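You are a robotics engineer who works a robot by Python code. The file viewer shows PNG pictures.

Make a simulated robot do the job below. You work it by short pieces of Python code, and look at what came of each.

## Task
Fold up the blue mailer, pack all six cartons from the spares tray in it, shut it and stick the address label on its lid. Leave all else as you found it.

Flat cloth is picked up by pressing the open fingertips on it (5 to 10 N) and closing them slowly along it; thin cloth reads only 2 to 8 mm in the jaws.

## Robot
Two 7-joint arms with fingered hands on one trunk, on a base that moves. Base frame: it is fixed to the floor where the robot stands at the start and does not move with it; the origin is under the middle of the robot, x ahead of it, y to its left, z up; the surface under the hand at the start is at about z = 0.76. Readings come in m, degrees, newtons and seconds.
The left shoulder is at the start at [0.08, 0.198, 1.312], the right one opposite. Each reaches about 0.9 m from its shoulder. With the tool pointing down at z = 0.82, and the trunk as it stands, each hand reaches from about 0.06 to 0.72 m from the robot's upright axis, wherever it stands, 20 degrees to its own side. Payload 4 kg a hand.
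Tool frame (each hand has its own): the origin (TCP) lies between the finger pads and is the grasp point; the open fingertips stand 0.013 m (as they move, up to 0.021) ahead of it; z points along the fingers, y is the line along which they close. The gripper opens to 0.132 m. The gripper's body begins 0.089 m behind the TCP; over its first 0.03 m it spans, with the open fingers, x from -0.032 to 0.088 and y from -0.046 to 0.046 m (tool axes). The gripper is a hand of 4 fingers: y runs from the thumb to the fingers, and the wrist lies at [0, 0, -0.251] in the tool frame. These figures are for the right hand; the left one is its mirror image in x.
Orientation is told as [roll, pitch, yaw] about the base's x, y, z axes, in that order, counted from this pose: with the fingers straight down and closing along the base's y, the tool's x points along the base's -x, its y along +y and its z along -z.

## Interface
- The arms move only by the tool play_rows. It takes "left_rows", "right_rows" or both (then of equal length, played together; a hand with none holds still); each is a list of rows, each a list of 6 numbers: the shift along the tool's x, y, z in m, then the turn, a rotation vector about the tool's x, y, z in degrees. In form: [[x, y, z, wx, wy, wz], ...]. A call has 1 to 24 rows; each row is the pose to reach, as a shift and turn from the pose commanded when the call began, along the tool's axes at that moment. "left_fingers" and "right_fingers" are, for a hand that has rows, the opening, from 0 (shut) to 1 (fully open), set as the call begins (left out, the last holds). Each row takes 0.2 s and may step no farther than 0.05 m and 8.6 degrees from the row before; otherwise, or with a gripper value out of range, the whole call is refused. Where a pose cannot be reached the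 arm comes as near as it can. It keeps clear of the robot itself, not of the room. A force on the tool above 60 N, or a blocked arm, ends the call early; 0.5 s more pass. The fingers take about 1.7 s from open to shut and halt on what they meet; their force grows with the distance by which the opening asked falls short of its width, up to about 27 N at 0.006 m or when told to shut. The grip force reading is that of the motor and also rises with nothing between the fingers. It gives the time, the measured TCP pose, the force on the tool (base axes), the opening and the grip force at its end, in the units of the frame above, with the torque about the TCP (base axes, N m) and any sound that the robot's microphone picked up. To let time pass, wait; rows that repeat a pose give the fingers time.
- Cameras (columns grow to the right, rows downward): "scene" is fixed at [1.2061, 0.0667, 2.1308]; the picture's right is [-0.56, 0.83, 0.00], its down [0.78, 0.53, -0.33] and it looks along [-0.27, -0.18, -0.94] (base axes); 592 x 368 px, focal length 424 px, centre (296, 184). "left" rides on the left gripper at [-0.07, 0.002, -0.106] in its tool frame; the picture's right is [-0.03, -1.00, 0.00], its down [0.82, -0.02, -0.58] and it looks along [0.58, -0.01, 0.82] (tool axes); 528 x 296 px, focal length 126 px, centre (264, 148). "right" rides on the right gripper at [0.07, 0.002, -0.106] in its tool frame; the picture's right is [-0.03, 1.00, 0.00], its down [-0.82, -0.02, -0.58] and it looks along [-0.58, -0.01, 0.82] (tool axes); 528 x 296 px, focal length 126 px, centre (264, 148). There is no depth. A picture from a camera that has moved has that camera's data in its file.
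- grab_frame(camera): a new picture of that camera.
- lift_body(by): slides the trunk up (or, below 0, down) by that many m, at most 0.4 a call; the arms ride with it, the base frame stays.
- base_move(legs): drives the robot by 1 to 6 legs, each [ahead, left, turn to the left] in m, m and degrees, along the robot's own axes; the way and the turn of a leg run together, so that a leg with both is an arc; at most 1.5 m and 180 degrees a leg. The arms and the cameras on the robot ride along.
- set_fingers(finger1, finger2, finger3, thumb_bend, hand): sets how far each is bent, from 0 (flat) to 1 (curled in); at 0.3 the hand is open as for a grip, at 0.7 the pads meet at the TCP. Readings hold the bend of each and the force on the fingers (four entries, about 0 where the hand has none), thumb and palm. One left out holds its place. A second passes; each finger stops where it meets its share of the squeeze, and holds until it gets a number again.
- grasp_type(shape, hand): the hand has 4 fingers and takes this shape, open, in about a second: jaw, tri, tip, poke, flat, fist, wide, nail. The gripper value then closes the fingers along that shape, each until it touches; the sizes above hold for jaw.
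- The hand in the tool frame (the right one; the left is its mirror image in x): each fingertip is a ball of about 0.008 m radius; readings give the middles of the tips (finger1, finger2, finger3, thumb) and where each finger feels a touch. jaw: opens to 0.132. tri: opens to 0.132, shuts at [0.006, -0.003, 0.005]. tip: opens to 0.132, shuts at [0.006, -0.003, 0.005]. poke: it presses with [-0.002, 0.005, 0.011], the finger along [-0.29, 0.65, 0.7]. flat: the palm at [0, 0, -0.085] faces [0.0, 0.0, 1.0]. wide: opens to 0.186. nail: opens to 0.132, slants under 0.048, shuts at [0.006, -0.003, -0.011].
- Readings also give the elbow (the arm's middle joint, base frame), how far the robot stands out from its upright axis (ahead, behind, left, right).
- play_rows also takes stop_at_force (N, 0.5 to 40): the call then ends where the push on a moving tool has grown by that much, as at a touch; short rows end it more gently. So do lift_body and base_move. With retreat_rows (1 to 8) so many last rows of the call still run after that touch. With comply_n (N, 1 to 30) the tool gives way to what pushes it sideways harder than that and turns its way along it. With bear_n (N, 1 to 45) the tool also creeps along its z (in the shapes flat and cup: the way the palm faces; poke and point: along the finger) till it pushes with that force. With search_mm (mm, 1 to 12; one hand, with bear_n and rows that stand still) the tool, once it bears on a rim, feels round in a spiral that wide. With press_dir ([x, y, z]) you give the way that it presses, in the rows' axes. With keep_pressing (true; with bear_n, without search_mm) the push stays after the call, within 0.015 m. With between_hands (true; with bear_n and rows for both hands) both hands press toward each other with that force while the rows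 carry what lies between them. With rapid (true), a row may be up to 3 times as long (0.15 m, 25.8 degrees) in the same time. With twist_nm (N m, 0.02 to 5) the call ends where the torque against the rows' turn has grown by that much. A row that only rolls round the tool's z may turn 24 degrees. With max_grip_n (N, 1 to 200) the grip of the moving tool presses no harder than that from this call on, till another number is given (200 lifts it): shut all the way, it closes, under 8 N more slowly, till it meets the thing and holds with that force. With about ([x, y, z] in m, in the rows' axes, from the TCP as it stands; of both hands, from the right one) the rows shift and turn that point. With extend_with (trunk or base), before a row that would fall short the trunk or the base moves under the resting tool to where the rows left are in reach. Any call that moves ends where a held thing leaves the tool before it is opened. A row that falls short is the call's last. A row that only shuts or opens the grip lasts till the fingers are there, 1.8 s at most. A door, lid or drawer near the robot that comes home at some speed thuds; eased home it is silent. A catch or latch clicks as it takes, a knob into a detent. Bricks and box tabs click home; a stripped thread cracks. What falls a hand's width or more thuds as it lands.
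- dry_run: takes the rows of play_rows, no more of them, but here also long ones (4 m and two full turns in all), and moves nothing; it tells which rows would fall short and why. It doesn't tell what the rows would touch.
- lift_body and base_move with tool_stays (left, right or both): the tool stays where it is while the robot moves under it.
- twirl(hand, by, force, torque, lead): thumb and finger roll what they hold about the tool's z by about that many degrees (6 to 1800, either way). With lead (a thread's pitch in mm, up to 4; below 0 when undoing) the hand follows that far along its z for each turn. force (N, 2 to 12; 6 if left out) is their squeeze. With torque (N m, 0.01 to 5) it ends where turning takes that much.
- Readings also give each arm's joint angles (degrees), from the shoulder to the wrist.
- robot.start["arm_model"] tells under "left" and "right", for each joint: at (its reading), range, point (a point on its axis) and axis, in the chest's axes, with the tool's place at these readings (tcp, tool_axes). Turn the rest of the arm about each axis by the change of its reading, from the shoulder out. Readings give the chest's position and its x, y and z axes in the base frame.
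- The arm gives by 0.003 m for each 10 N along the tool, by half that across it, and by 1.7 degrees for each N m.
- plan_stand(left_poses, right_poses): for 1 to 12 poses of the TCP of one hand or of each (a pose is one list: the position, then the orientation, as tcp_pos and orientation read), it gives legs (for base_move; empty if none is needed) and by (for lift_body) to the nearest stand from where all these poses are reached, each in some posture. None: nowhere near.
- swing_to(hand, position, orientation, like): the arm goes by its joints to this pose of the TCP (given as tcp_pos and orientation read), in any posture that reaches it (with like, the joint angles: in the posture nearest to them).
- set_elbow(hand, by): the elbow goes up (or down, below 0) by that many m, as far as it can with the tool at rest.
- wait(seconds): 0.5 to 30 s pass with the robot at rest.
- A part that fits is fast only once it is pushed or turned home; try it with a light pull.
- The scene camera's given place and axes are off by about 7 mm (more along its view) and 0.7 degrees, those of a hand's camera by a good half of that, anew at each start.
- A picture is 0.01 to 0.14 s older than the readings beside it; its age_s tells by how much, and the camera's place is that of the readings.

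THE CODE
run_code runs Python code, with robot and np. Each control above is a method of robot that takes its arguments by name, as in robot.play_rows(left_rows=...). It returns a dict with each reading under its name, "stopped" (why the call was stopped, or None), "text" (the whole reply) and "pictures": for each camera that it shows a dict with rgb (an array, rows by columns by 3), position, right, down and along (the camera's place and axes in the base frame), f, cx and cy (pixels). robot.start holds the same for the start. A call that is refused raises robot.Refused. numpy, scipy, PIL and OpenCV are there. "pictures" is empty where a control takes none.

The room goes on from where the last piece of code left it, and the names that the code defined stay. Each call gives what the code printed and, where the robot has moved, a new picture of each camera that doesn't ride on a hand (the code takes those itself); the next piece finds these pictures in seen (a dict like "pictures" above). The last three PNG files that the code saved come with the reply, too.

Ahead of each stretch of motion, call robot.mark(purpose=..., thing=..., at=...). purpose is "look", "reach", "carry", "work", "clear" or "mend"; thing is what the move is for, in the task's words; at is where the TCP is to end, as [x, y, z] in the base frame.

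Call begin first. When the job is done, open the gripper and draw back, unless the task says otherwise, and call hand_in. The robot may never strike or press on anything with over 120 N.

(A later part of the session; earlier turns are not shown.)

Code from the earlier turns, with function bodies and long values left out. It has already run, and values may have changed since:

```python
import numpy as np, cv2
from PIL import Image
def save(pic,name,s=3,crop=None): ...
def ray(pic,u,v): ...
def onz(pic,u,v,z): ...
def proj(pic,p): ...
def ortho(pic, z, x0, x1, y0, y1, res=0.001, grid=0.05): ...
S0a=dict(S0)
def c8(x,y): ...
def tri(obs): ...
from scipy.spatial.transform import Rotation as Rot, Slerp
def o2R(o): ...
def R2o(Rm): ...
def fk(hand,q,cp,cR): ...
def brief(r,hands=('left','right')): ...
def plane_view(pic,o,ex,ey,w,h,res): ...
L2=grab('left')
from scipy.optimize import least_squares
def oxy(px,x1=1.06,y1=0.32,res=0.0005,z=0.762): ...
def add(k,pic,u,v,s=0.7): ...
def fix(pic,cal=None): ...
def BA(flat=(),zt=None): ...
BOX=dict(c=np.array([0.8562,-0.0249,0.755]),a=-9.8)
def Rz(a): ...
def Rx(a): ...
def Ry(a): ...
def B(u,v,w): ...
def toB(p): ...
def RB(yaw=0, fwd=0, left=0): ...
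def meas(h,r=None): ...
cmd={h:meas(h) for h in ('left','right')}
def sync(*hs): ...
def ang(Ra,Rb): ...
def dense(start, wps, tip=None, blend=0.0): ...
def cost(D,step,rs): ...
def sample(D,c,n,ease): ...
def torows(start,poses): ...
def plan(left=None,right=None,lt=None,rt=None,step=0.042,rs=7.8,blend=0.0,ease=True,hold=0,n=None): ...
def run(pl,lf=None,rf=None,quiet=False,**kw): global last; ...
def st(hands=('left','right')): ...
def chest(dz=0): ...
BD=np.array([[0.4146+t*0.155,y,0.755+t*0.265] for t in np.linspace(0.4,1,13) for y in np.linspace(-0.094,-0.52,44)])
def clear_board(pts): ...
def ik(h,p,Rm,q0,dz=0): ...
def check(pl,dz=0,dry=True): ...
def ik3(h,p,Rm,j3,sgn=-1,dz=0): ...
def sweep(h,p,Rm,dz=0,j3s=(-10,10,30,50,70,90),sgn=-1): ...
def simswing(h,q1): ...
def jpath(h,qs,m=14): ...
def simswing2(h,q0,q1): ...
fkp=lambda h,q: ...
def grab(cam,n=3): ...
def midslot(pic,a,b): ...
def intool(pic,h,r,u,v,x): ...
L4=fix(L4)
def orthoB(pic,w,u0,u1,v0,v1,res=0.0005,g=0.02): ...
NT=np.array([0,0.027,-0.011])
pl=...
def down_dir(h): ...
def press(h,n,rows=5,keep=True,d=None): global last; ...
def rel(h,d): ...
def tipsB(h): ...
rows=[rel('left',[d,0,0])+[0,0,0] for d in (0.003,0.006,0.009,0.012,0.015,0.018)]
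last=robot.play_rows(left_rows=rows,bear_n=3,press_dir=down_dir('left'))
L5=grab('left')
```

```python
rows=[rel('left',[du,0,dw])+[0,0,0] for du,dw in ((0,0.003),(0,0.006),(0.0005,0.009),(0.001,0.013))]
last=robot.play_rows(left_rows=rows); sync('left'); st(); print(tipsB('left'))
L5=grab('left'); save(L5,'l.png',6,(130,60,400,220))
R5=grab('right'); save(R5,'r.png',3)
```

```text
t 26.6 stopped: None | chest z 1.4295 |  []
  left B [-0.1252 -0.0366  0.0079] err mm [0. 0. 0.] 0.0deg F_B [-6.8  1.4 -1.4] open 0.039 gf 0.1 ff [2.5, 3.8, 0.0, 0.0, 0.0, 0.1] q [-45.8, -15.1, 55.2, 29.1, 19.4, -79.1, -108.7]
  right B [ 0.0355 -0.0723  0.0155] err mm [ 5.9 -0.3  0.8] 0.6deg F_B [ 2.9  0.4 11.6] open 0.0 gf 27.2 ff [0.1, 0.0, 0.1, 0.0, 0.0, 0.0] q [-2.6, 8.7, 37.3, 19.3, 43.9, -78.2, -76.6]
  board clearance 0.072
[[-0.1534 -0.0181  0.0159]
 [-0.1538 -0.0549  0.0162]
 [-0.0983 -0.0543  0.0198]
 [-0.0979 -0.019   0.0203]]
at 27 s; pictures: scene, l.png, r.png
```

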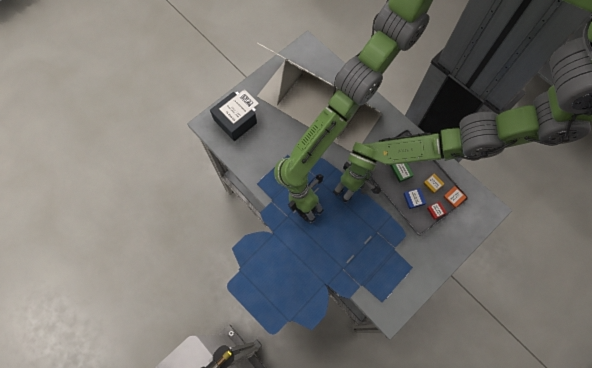

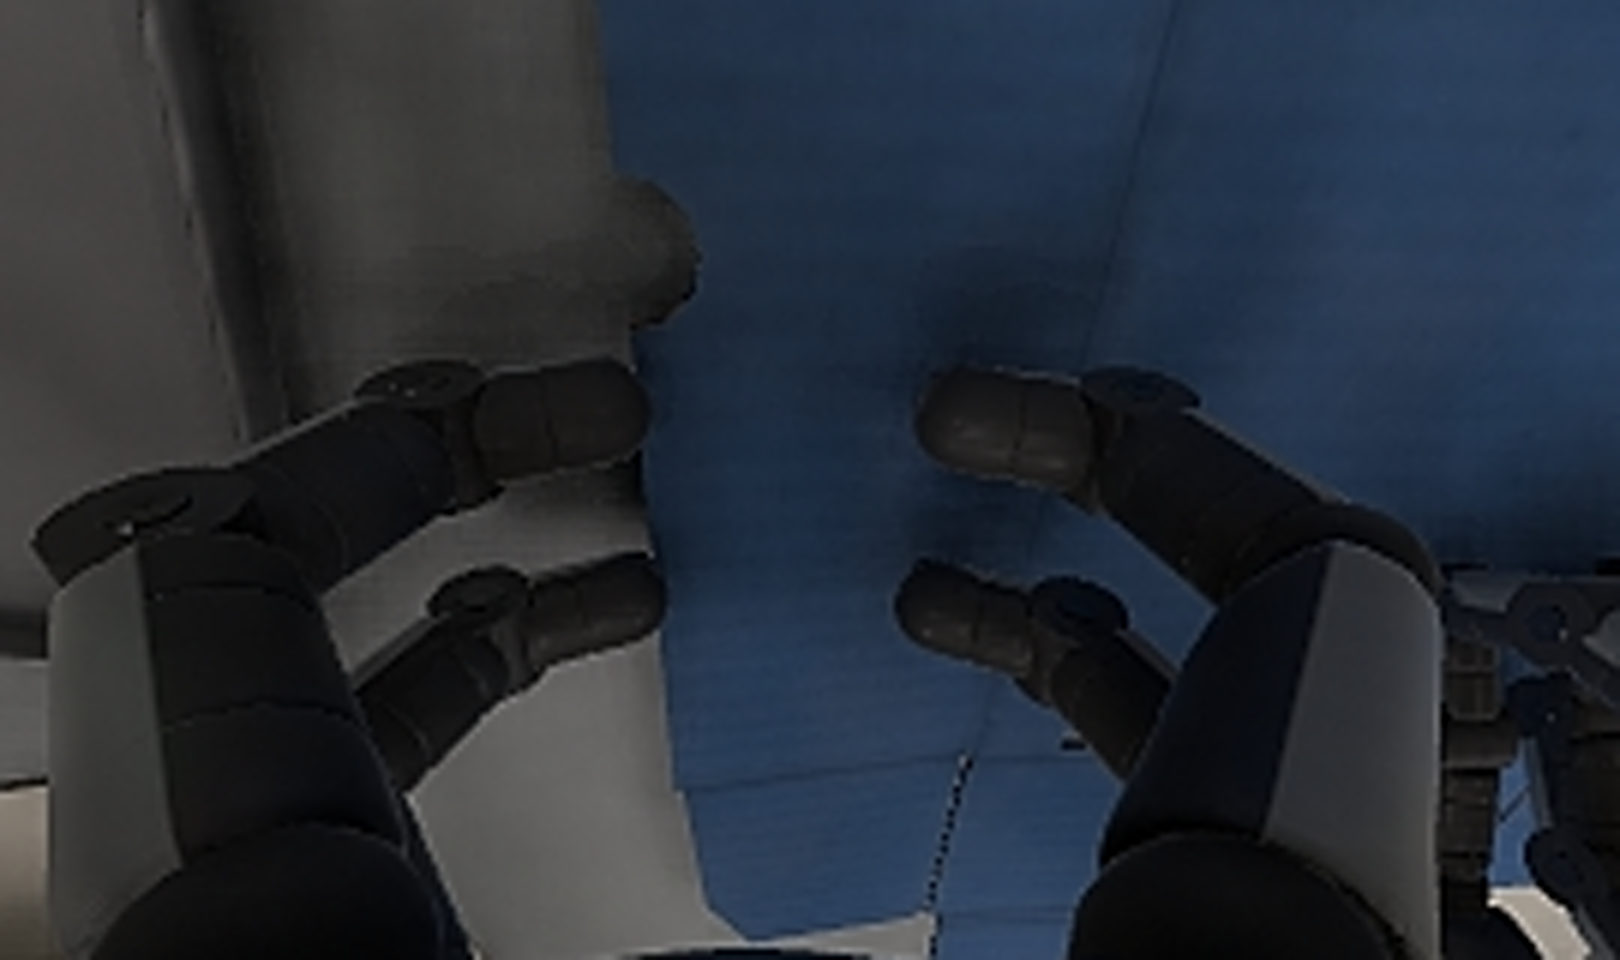

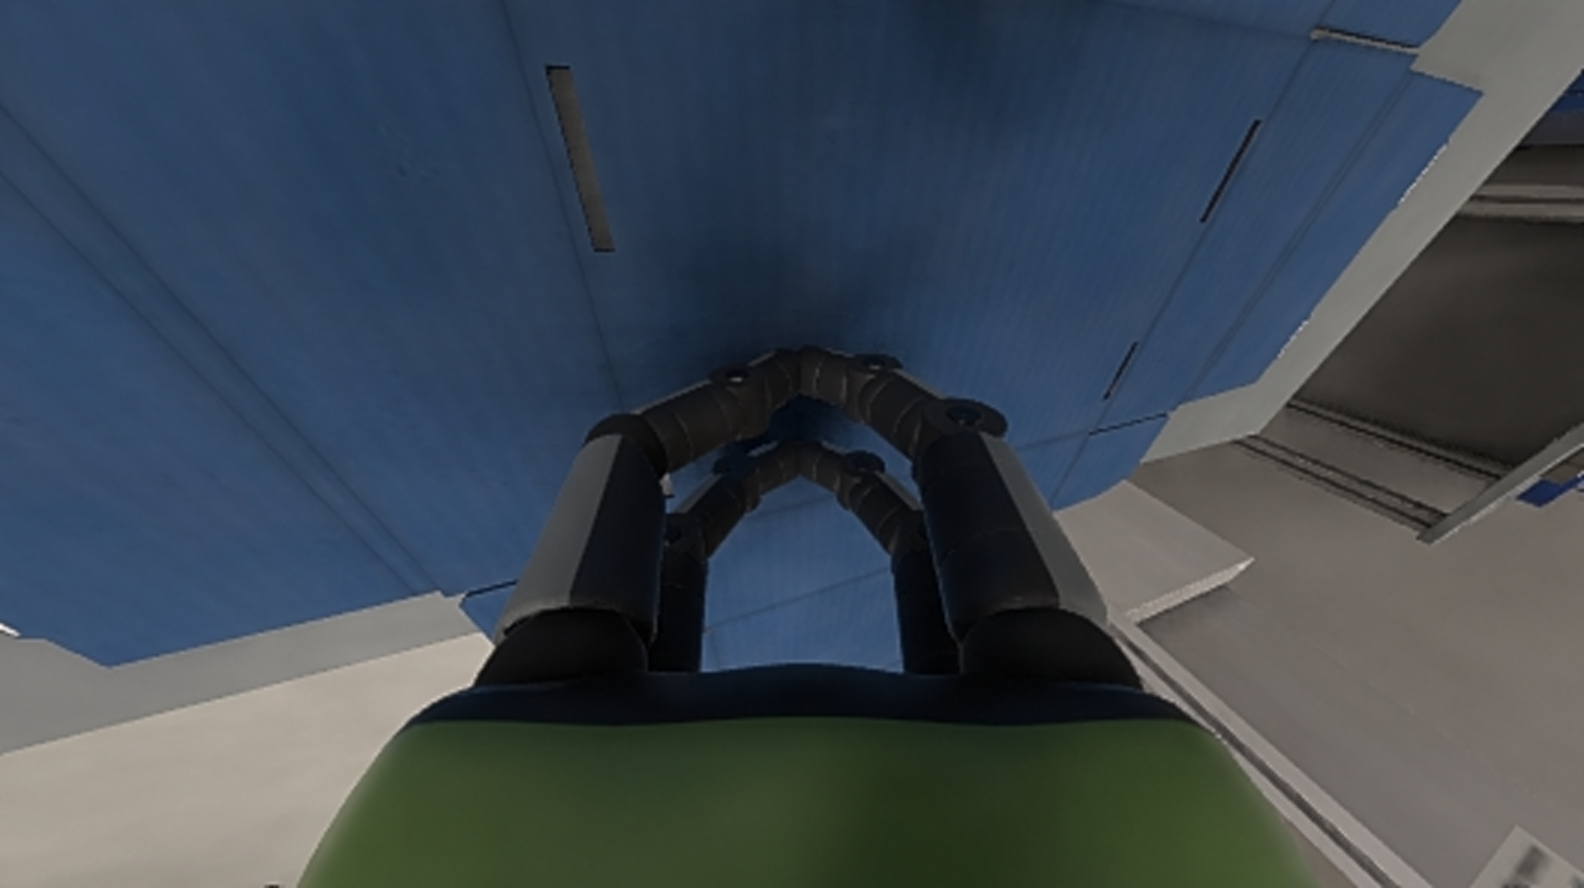

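```python
print('crease',[toB(onz(L5,130+x/6,60+y/6,0.7615)) for x,y in ((1165,40),(1110,260),(975,745))])
print('edge',[toB(onz(L5,130+x/6,60+y/6,0.7615+0.009)) for x,y in ((600,10),(640,400),(670,780))])
c0=tipsB('left')[:2].mean(0); uc=-0.0745
def arcpt(th,uc,r): return np.array([uc-r*np.cos(np.radians(th))-0.0055,c0[1],r*np.sin(np.radians(th))+0.006])
th0=np.degrees(np.arctan2(c0[2]-0.006,uc-c0[0]-0.0055)); r0=np.hypot(c0[2]-0.006,uc-c0[0]-0.0055); print(th0,r0)
wp=[(B(*arcpt(th,uc-0.002*(th-th0)/55,r0+0.001*(th-th0)/55)),cmd['left'][1]) for th in np.linspace(th0+3,62,12)]
pl=plan(left=wp,lt=NT,step=0.009)
run(pl); st(('right',)); print(tipsB('left'))
L5=grab('left'); save(L5,'l.png',3)
```

```text
crease [array([-0.0713,  0.0304,  0.    ]), array([-0.0713,  0.001 ,  0.    ]), array([-0.0746, -0.1174,  0.    ])]
edge [array([-0.1454,  0.0323,  0.009 ]), array([-0.146 , -0.0182,  0.009 ]), array([-0.149, -0.114,  0.009])]
7.808274323331889 0.07425615121984988
t 28.7 stopped: None | chest z 1.4291 |  []
  left B [-0.0846 -0.0366  0.0662] err mm [ 5.1 -0.1  3. ] 0.5deg F_B [-0.8 -0.9 -0.3] open 0.0384 gf 0.1 ff [0.1, 0.0, 0.0, 0.0, 0.0, 0.0] q [-41.6, -15.9, 62.9, 30.6, 23.3, -88.8, -109.6]
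t 28.7 stopped: None | chest z 1.4291 |  []
  right B [ 0.0356 -0.0724  0.0155] err mm [ 6.1 -0.4  0.8] 0.6deg F_B [ 1.7  0.7 12.4] open 0.0 gf 27.2 ff [0.0, 0.1, 0.0, 0.0, 0.0, 0.0] q [-2.6, 8.4, 37.6, 19.4, 43.9, -78.3, -76.5]
  board clearance 0.071
[[-0.1137 -0.0185  0.075 ]
 [-0.1123 -0.0554  0.0752]
 [-0.0576 -0.0541  0.0784]
 [-0.0574 -0.0188  0.0786]]
at 29 s; pictures: scene, l.png
```

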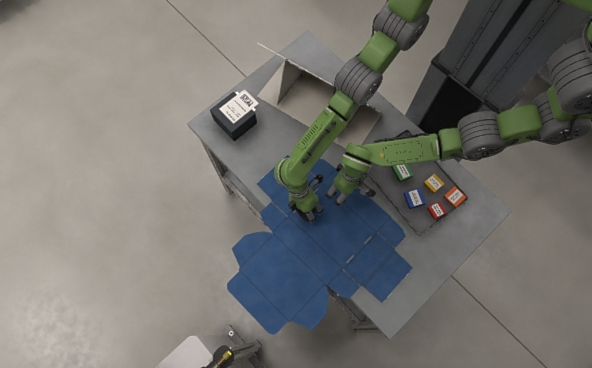

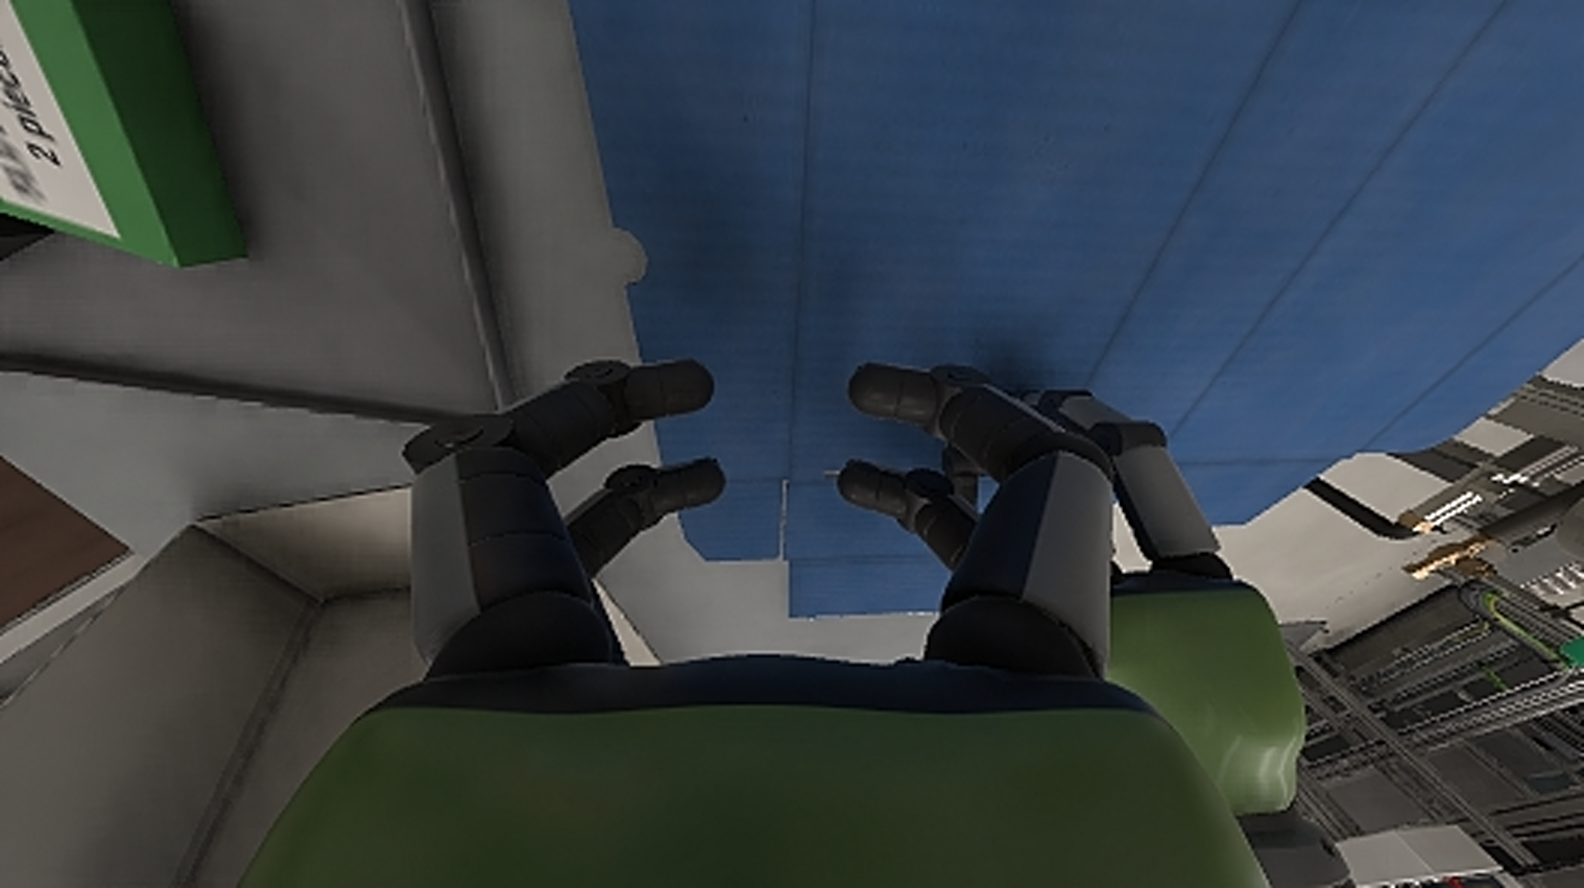

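```python
mm=0.001
def mir(p): return [(u,-v) for u,v in p]
def fb(p): return [(-u,v) for u,v in p]
ear=[(84.5,123),(155,123),(150,178),(139,200),(85.5,200)]
dust=[(160,114.5),(172,142),(196,163),(228,181),(288,181),(310,116),(318,114.5)]
PAN={'base':(None,None,[(-81.5,-126),(81.5,-126),(81.5,126),(-81.5,126)]),
 'F':('base',((-81.5,0),(0,1)),[(-81.5,-123),(-81.5,123),(-156.5,123),(-156.5,11),(-149,8),(-146,0),(-149,-8),(-156.5,-11),(-156.5,-123)]),
 'K':('base',((81.5,0),(0,-1)),[(81.5,-123),(81.5,123),(158,123),(158,-123)]),
 'lid':('K',((158,0),(0,-1)),[(158,-114.5),(158,114.5),(318,114.5),(318,-114.5)]),
 'tuck':('lid',((318,0),(0,-1)),[(318,-110),(318,110),(368,110),(381,105),(386,92),(386,-92),(381,-105),(368,-110)])}
for s,n in ((1,'L'),(-1,'R')):
    m=(lambda p:p) if s>0 else mir
    PAN['eF'+n]=('F',((0,123*s),(s,0)),m(fb(ear))); PAN['eK'+n]=('K',((0,123*s),(s,0)),m(ear))
    PAN['d'+n]=('lid',((0,114.5*s),(s,0)),m(dust))
    PAN['A'+n]=('base',((0,126*s),(s,0)),m([(-82,126),(82,126),(82,202),(-82,202)]))
    PAN['B'+n]=('A'+n,((0,202*s),(s,0)),m([(-78,202),(78,202),(78,208.5),(-78,208.5)]))
    PAN['C'+n]=('B'+n,((0,208.5*s),(s,0)),m([(-78,208.5),(78,208.5),(75.5,281),(58,281),(56,285),(30,285),(28,281),(-28,281),(-30,285),(-56,285),(-58,281),(-75.5,281)]))
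    PAN['s1'+n]=('base',None,m([(26,117),(60,117),(60,123),(26,123)])); PAN['s2'+n]=('base',None,m(fb([(26,117),(60,117),(60,123),(26,123)])))
ANG={k:0.0 for k in PAN}
def xf(k,A,box):
    par,h,_=PAN[k]
    if par is None: return Rz(box['a']),np.array(box['c'],float)
    Rm,t=xf(par,A,box)
    if h is None: return Rm,t
    p=np.array([*h[0],0])*mm; Ri=Rot.from_rotvec(np.radians(A[k])*np.array([*h[1],0.])).as_matrix()
    return Rm@Ri,t+Rm@(p-Ri@p)
def PW(k,u,v,w=0,A=None,box=None):
    Rm,t=xf(k,A or ANG,box or BOX); return t+Rm@np.array([u,v,w])*mm
def overlay(pic,name,s=3,crop=None,A=None,box=None,only=None,gam=0.7,ret=False):
    x0,y0,x1,y1=crop or (0,0,pic['rgb'].shape[1],pic['rgb'].shape[0])
    im=cv2.resize(np.ascontiguousarray(pic['rgb'][y0:y1,x0:x1]),None,fx=s,fy=s,interpolation=cv2.INTER_CUBIC); im=(255*(im/255.)**gam).astype(np.uint8)
    for k in (PAN if only is None else only):
        W=np.array([PW(k,u,v,0,A,box) for u,v in PAN[k][2]])
        for a,b in zip(W,np.roll(W,-1,0)):
            n=max(2,int(np.linalg.norm(a-b)/0.004)); Q=np.linspace(a,b,n); ok=(Q-pic['position'])@pic['along']>0.01
            for x,y in (proj(pic,Q[ok])-[x0,y0])*s:
                if abs(x)<1e4 and abs(y)<1e4: cv2.circle(im,(int(x),int(y)),1,(255,230,0),-1)
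    if ret: return im
    Image.fromarray(im).save(name)
def fit(obs,free,pose=True,lines=(),show=True):
    # obs: (pic,(px,py),panel,u,v); lines: (pic,(px,py),panel,(u0,v0),(u1,v1))
    def un(x):
        A=dict(ANG); A.update(zip(free,x[3:])); return A,dict(c=BOX['c']+np.r_[x[:2]*mm,0],a=BOX['a']+x[2])
    def f(x):
        A,bx=un(x); r=[]
        for pic,px,k,u,v in obs: r+=list(proj(pic,PW(k,u,v,0,A,bx))-px)
        for pic,px,k,a,b in lines:
            n=np.cross(PW(k,*a,0,A,bx)-pic['position'],PW(k,*b,0,A,bx)-pic['position']); d=ray(pic,*px)[1]
            r.append(pic['f']*(n@d)/np.hypot(n@pic['right'],n@pic['down']))
        return np.r_[r,x[:3]*(0.002 if pose else 100),(x[3:]-[ANG[k] for k in free])*0.002]
    s=least_squares(f,np.r_[0,0,0,[ANG[k] for k in free]]); A,bx=un(s.x); ANG.update(A); BOX.update(bx)
    if show: print('box',BOX['c'],round(BOX['a'],2),{k:round(ANG[k],1) for k in free},'res',s.fun[:len(s.fun)-len(s.x)].round(1))
R5=grab('right'); S5=grab('scene')
t3=lambda x,y:(x/3,y/3)
fit([(R5,t3(558,67),'base',-60,-120),(R5,t3(603,250),'base',-26,-120),(R5,t3(1258,121),'base',-60,120),(R5,t3(1203,221),'base',-26,120),(R5,t3(1482,93),'CL',-75.5,281),(R5,t3(108,665),'CR',75.5,-281),(L5,t3(790,617),'CR',-75.5,-281),(L5,t3(647,260),'F',-146,0),(L5,t3(706,560),'eFR',-139,-200)],['F'],
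 lines=[(L5,t3(811,10),'base',(-81.5,0),(-81.5,50)),(L5,t3(790,440),'base',(-81.5,0),(-81.5,50)),(L5,t3(1295,10),'base',(81.5,0),(81.5,50)),(L5,t3(571,3),'F',(-156.5,0),(-156.5,50)),(L5,t3(642,350),'F',(-156.5,0),(-156.5,50))])
overlay(L5,'l.png'); overlay(S5,'s.png',6,(215,140,430,345))
```

```text
box [ 0.8646 -0.0311  0.7615] -10.5 {'F': np.float64(-2.1)} res [ 0.  -0.4  0.9  1.1  1.4 -0.   0.7  1.1  1.2  0.3 -1.1  2.  -0.1  0.4  0.3 -0.1  0.4 -0.1 -0.5 -0.5  0.6  0.   0.4]
at 29 s; pictures: l.png, s.png
```

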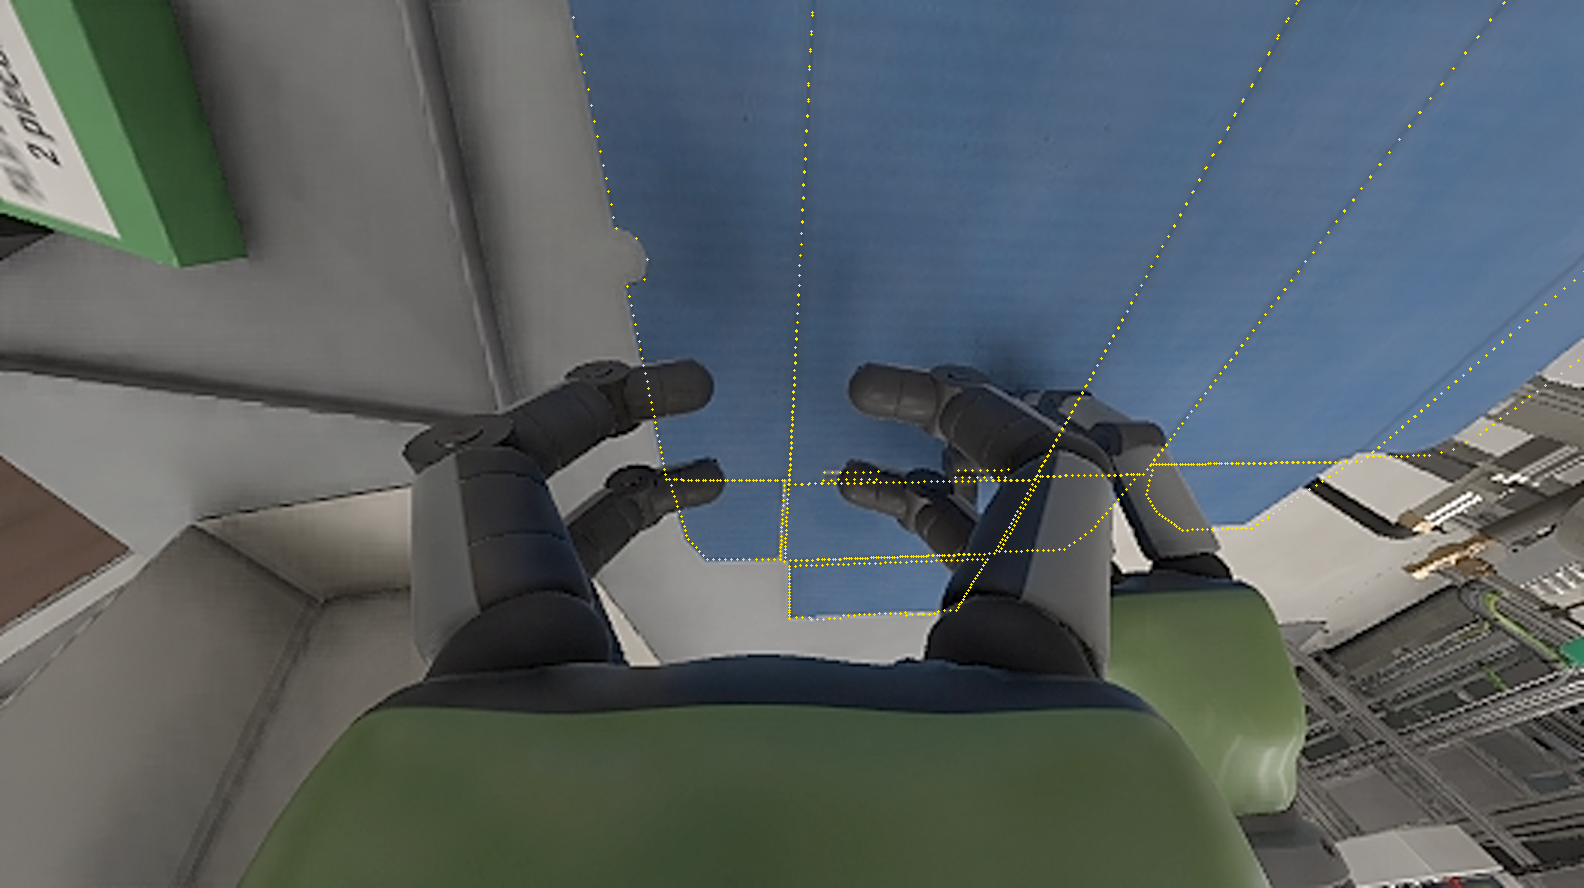

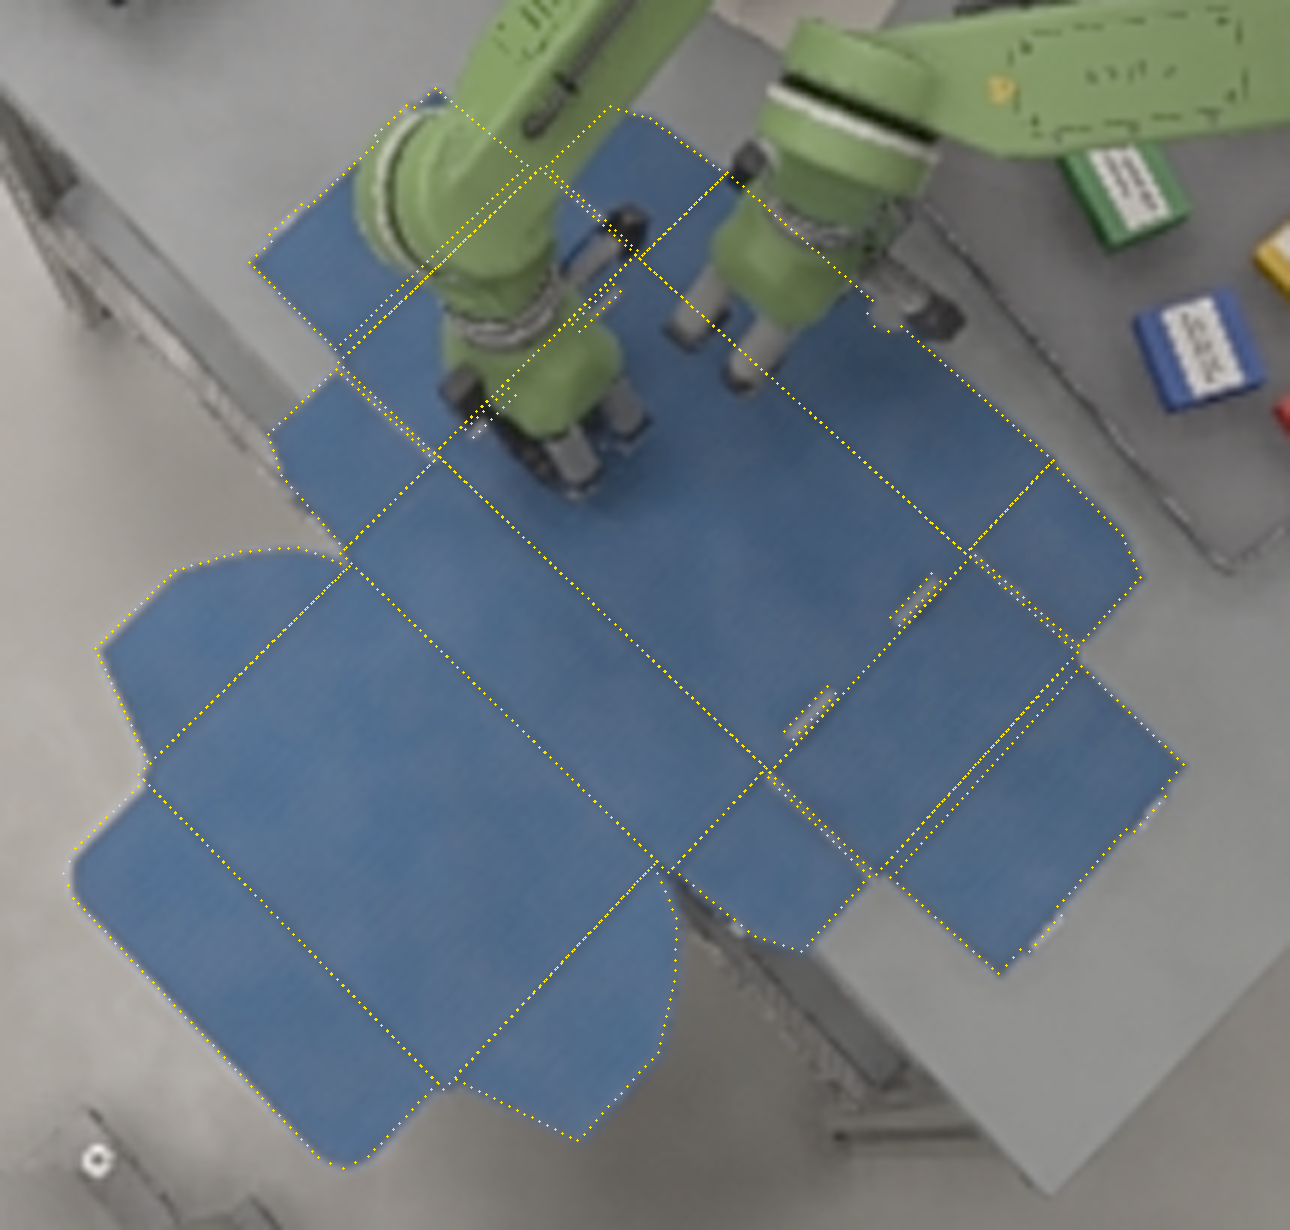

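```python
ANG['F']=0
def RZ(z,y):
    # tool frame from the way the fingers point and the rough closing axis, both in box axes
    z=np.array(z,float); z/=np.linalg.norm(z); y=np.array(y,float); y-=z*(y@z); y/=np.linalg.norm(y)
    return Rz(BOX['a'])@np.stack([np.cross(y,z),y,z],1)
for dz in (-0.05,-0.08,-0.11):
    print('dz',dz)
    print(' R hold'); sweep('right',B(0.0,-0.06,0.014),RB(0,0,20),dz,j3s=(30,50,70,85))
    print(' R lid'); sweep('right',B(0.18,-0.06,0.01),RB(0,25,15),dz,j3s=(10,30,50))
    print(' L back'); sweep('left',B(0.22,0.135,0.0),RZ((0.5,-0.65,-0.57),(0,0,-1)),dz,j3s=(10,30,50))
```

```text
dz -0.05
 R hold
   [  -4.   -1.   30.   55.   51. -100.  -59.] elbow [ 0.541 -0.136  1.081] clear -0.018
   [ -4.  -8.  50.  35.  48. -92. -64.] elbow [ 0.55  -0.137  1.113] clear 0.008
   [ -4.  -8.  70.   4.  44. -79. -73.] elbow [ 0.575 -0.14   1.166] clear 0.049
 R lid
   [ -7.  26.  10.  37.  30. -55. -74.] elbow [ 0.635 -0.138  1.114] clear 0.049
   [ -7.  23.  30.  12.  29. -46. -80.] elbow [ 0.655 -0.14   1.153] clear 0.091
 L back
dz -0.08
 R hold
   [  -4.   -2.   30.   62.   54. -108.  -53.] elbow [ 0.536 -0.135  1.049] clear -0.044
   [  -4.  -10.   50.   44.   51. -100.  -58.] elbow [ 0.541 -0.136  1.079] clear -0.020
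   [ -4. -13.  70.  19.  47. -90. -66.] elbow [ 0.554 -0.137  1.124] clear 0.016
 R lid
   [ -7.  23.  10.  48.  31. -65. -68.] elbow [ 0.62  -0.137  1.073] clear 0.009
   [ -7.  17.  30.  29.  30. -59. -72.] elbow [ 0.629 -0.138  1.1  ] clear 0.034
 L back
dz -0.11
 R hold
   [  -4.   -3.   30.   68.   58. -115.  -47.] elbow [ 0.533 -0.135  1.019] clear -0.054
   [  -4.  -11.   50.   51.   55. -108.  -52.] elbow [ 0.535 -0.135  1.047] clear -0.046
   [ -4. -16.  70.  29.  50. -98. -60.] elbow [ 0.543 -0.136  1.088] clear -0.013
   [ -4. -15.  85.   4.  46. -88. -67.] elbow [ 0.558 -0.138  1.132] clear 0.023
 R lid
   [ -7.  21.  10.  57.  33. -73. -64.] elbow [ 0.613 -0.136  1.039] clear -0.021
   [ -7.  14.  30.  39.  32. -67. -67.] elbow [ 0.617 -0.137  1.061] clear -0.004
   [ -7.  12.  50.  13.  30. -57. -73.] elbow [ 0.631 -0.138  1.106] clear 0.035
 L back
at 29 s; pictures: none, as the robot has not moved
```

```python
def clear_board(pts):
    best=9
    for a,b,rad in ((pts[2],pts[2],0.065),(pts[2],pts[3],0.05),(pts[3],pts[3],0.066),(pts[3],pts[4],0.05),(pts[4],pts[5],0.044),(pts[5],pts[5]+(pts[7]-pts[5])*0.62,0.058)):
        d=b-a+1e-9; t=np.clip((BD-a)@d/(d@d),0,1); best=min(best,np.linalg.norm(BD-a-t[:,None]*d,axis=1).min()-rad)
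    return best
sync()
RT=np.array([0.018,0,0.0045]); NT=np.array([0,0.030,-0.011])
pl=plan(left=[(B(-0.172,0.0,0.06),RB(90,20)),(B(-0.170,0.0,0.018),RB(90,28))],lt=NT,right=[(B(0.03,-0.075,0.04),RB(0,5,18)),(B(0.15,-0.085,0.04),RB(0,33,5)),(B(0.165,-0.085,0.014),RB(0,35,5))],rt=RT,step=0.025,rs=5,blend=0.02); check(pl)
```

```text
left 10 rows; ik err [0.001 0.001 0.061] q end [-57. -36.  58.  46. -11. -66. -91.]
right 10 rows; ik err [0.004 0.001 0.074] q end [ -9.  18.  21.  24.   7. -32. -71.]
every row is in reach
left fingertips at the last pose, as now bent (base frame): [[0.701, 0.016, 0.78], [0.696, -0.019, 0.78], [0.743, -0.028, 0.806], [0.75, 0.007, 0.806]]
right fingertips at the last pose, as now bent (base frame): [[1.007, -0.139, 0.766], [1.036, -0.146, 0.787], [1.033, -0.155, 0.787], [1.004, -0.147, 0.767]]
at 29 s; pictures: scene
```

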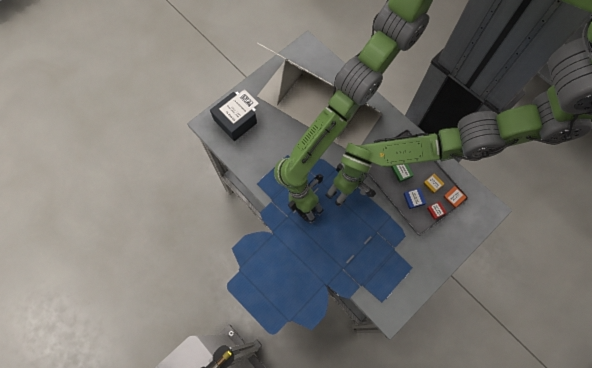

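```python
robot.mark(purpose='mend',thing='blue mailer',at=pl['right'][-1][0].tolist())
run(pl,lf=0.345); sync(); print(tipsB('right')); print(tipsB('left'))
w=tipsB('right')[[0,3],2].min()
d=np.array([0,0,0.002-w])
pl=plan(right=[(cmd['right'][0]+d,cmd['right'][1])],step=0.003); run(pl); print(tipsB('right'))
L5=grab('left'); overlay(L5,'l.png')
```

```text
t 31.9 stopped: None | chest z 1.4296 |  []
  left B [-0.1393  0.0009  0.02  ] err mm [-1.   0.9 -2.4] 0.3deg F_B [-0.5 -0.5 -0.3] open 0.0432 gf 0.1 ff [0.0, 0.0, 0.1, 0.1, 0.0, 0.0] q [-57.2, -35.9, 58.2, 45.8, -11.0, -65.8, -89.6]
  right B [ 0.1724 -0.0863  0.0198] err mm [-4.7 -0.1 -8.2] 0.6deg F_B [ 0.  -0.2  1. ] open 0.0 gf 26.7 ff [0.1, 0.0, 0.0, 0.1, 0.0, 0.0] q [-9.5, 18.9, 20.0, 23.0, 6.0, -31.3, -70.6]
  board clearance 0.084
[[ 0.1606 -0.0812  0.0065]
 [ 0.1905 -0.0815  0.0258]
 [ 0.1894 -0.0911  0.0268]
 [ 0.1594 -0.0898  0.0066]]
[[-0.171   0.0183  0.0156]
 [-0.1715 -0.0179  0.0153]
 [-0.1165 -0.0167  0.0445]
 [-0.1175  0.0188  0.0443]]
t 32.8 stopped: None | chest z 1.4296 |  []
  right B [ 0.1717 -0.0857  0.0162] err mm [-0.7  0.6  0.9] 0.2deg F_B [0.6 0.9 3.4] open 0.0 gf 27.6 ff [0.1, 0.0, 0.0, 0.0, 0.0, 0.1] q [-9.5, 20.3, 18.3, 22.2, 5.7, -29.9, -71.0]
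  board clearance 0.085
[[ 0.1599 -0.0807  0.0028]
 [ 0.1897 -0.0809  0.0223]
 [ 0.1897 -0.0905  0.0219]
 [ 0.1587 -0.0892  0.003 ]]
at 33 s; pictures: scene, l.png
```

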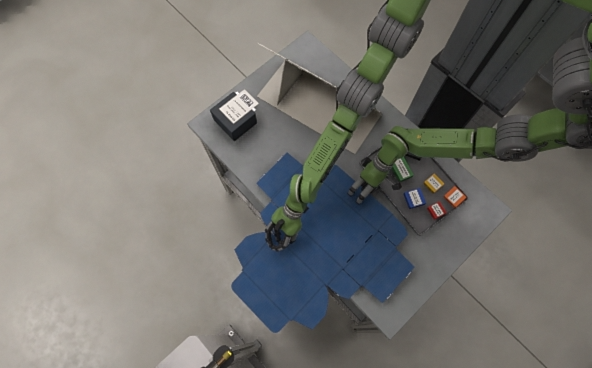

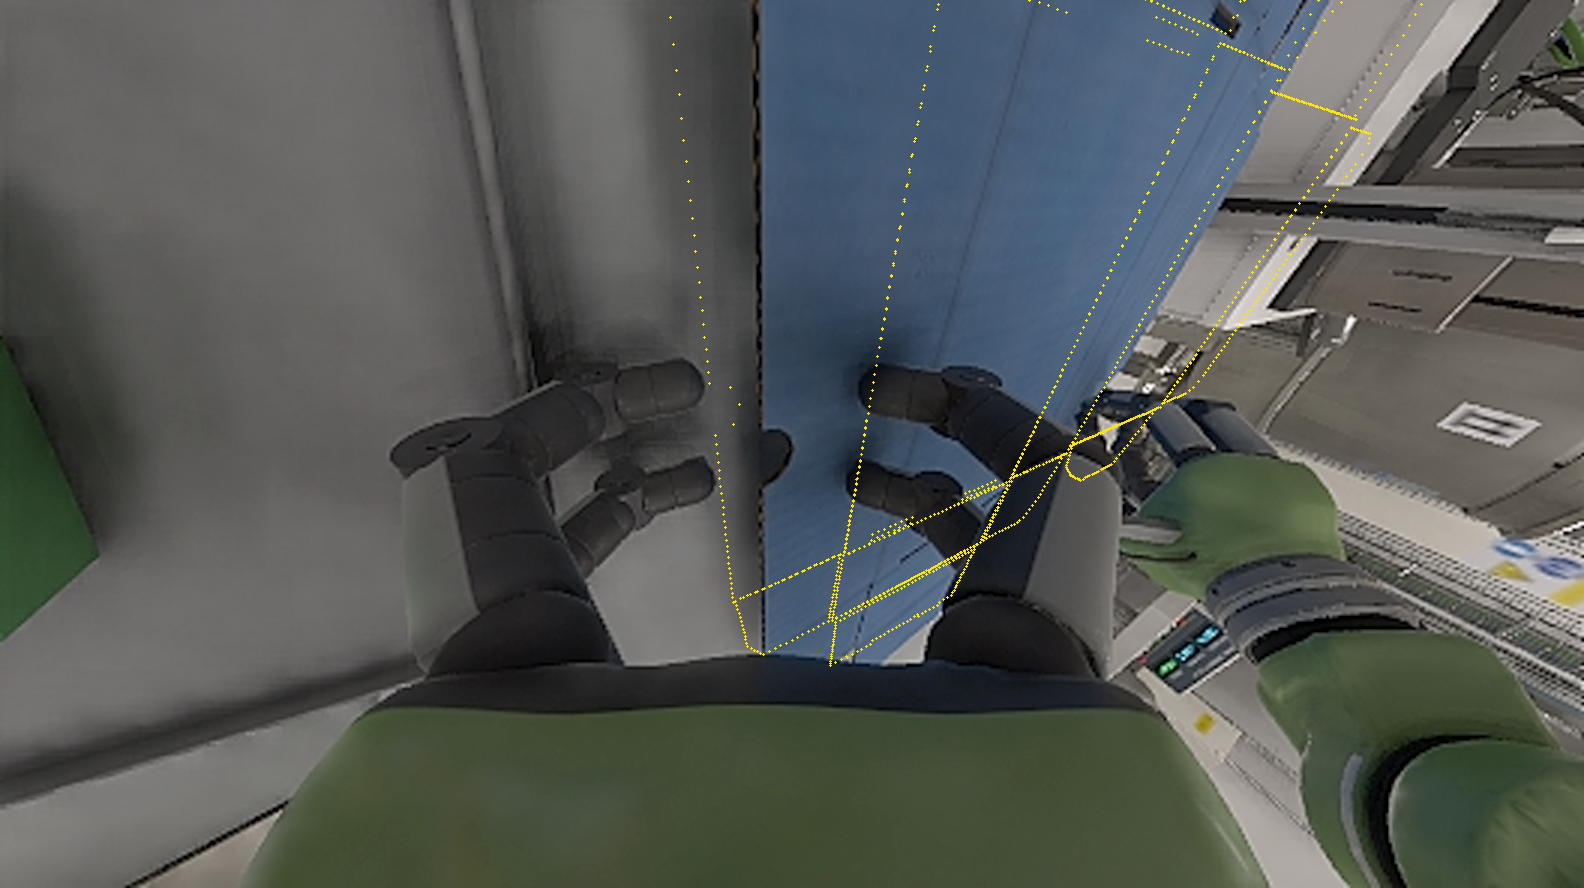

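```python
def onB(pic,x,y,ax,val):
    o,d=ray(pic,x,y); o=toB(o); d=d@Rz(BOX['a']); return o+d*(val-o[ax])/d[ax]
e=onB(L5,757/3,385/3,0,-0.155); print(e,onB(L5,757/3,20/3,0,-0.155),onB(L5,762/3,600/3,0,-0.155))
if e[2]>0.026:
    Rm=cmd['left'][1]
    pl=plan(left=[(B(-0.160,0,0.013),Rm),(B(-0.137,0,0.011),Rm)],lt=NT,step=0.012); run(pl); print(tipsB('left'))
    L5=grab('left'); overlay(L5,'l.png',only=[])
```

```text
[-0.155   0.0275  0.0383] [-0.155   0.0899  0.042 ] [-0.155  -0.0686  0.0375]
t 34.5 stopped: None | chest z 1.4296 |  []
  left B [-0.1068 -0.0013  0.0168] err mm [-1.5 -1.5  1.4] 0.1deg F_B [0.6 0.3 0.6] open 0.0436 gf 0.0 ff [0.0, 0.1, 0.0, 0.0, 0.2, 0.0] q [-51.7, -30.5, 55.8, 42.7, -11.0, -62.6, -96.0]
[[-0.1384  0.0162  0.0124]
 [-0.139  -0.02    0.0121]
 [-0.084  -0.0189  0.0413]
 [-0.085   0.0166  0.0412]]
at 35 s; pictures: scene, l.png
```

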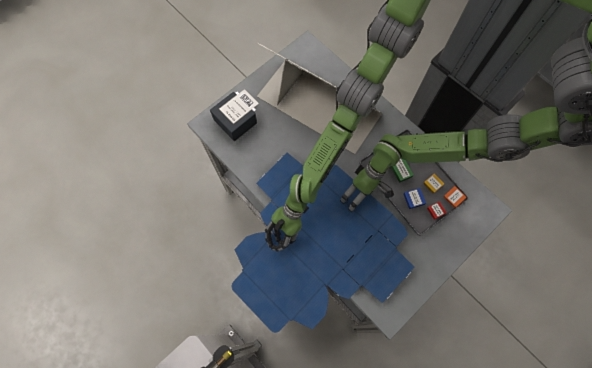

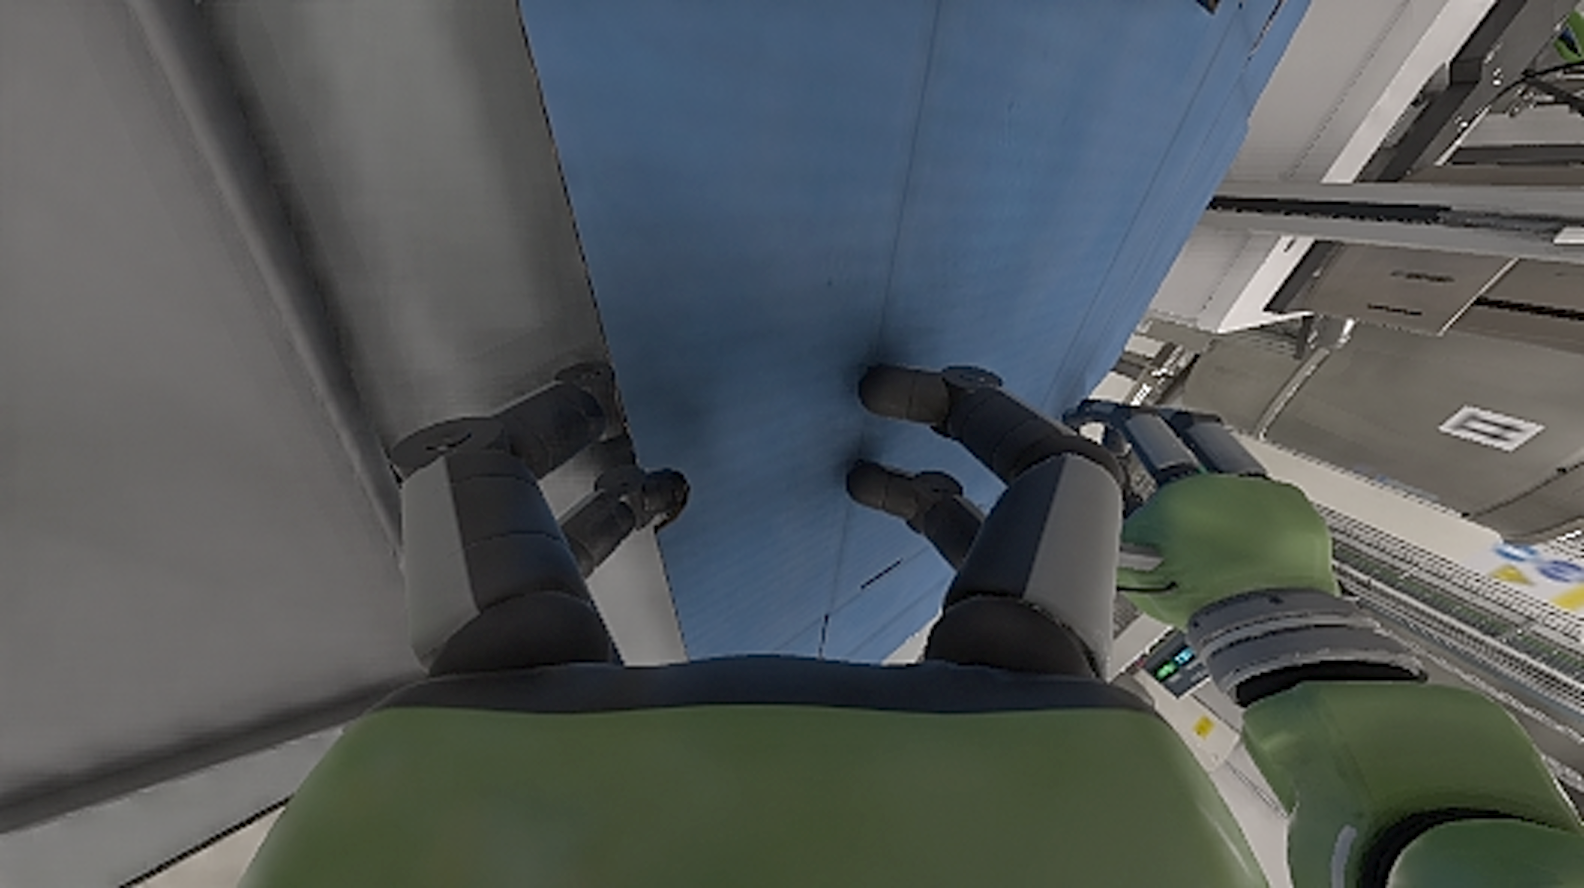

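```python
pl=plan(right=[(B(0.14,-0.08,0.055),RB(0,28,8)),(B(0.03,-0.066,0.055),RB(0,3,20)),(B(0.022,-0.065,0.015),RB(0,0,22))],step=0.025,rs=5,blend=0.025); check(pl,dry=False)
robot.mark(purpose='work',thing='blue mailer',at=B(0.022,-0.065,0.014).tolist())
run(pl); st(('left',)); sync('right')
press('right',22,rows=4); st(('left',)); print(tipsB('left'))
print([l for l in last['text'].split('\n') if 'touch' in l or 'mean' in l])
L5=grab('left'); overlay(L5,'l.png'); R5=grab('right'); overlay(R5,'r.png')
```

```text
right 10 rows; ik err [0.004 0.001 0.072] q end [ -2.   8.  37.  20.  46. -79. -77.]
t 37.0 stopped: None | chest z 1.4297 |  []
  right B [ 0.0231 -0.0652  0.0171] err mm [ 1.1 -0.2  2.1] 0.3deg F_B [ 1.3 -0.7  9.7] open 0.0 gf 27.0 ff [0.0, 0.0, 0.0, 0.0, 0.0, 0.0] q [-1.9, 7.3, 38.2, 20.0, 46.9, -79.0, -76.7]
  board clearance 0.077
t 37.0 stopped: None | chest z 1.4297 |  []
  left B [-0.1051 -0.0023  0.0149] err mm [ 0.3 -2.5 -0.5] 0.2deg F_B [ 1.3  0.5 -4.1] open 0.0484 gf 0.1 ff [1.6, 2.1, 0.0, 0.1, 0.0, 0.1] q [-51.7, -30.3, 55.5, 42.5, -11.3, -62.3, -95.9]
t 38.3 stopped: None | chest z 1.43 |  []
  right B [ 0.023  -0.066   0.0129] err mm [0. 0. 0.] 0.0deg F_B [-3.6 -3.5 20.2] open 0.0 gf 26.7 ff [0.0, 0.0, 0.0, 0.1, 0.0, 0.0] q [-1.9, 8.3, 36.7, 19.7, 46.6, -78.0, -77.5]
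  board clearance 0.076
t 38.3 stopped: None | chest z 1.43 |  []
  left B [-0.1079 -0.0027  0.0158] err mm [-2.5 -2.9  0.4] 0.4deg F_B [ 0.9  1.5 -5.6] open 0.0475 gf 0.1 ff [2.5, 2.7, 0.0, 0.0, 0.0, 0.0] q [-51.7, -30.0, 55.2, 42.3, -11.5, -62.2, -95.8]
[[-0.1405  0.0161  0.0109]
 [-0.1397 -0.0219  0.0109]
 [-0.0851 -0.0203  0.0404]
 [-0.0853  0.0158  0.0398]]
['left_mean force: [1.4, -0.15, -5.87]', 'left_touch: [[-0.0186, 0.0271, -0.0151], [0.0183, 0.0265, -0.0155], -, -]', 'right_mean force: [-2.1, -1.29, 17.89]']
at 38 s; pictures: scene, l.png, r.png
```

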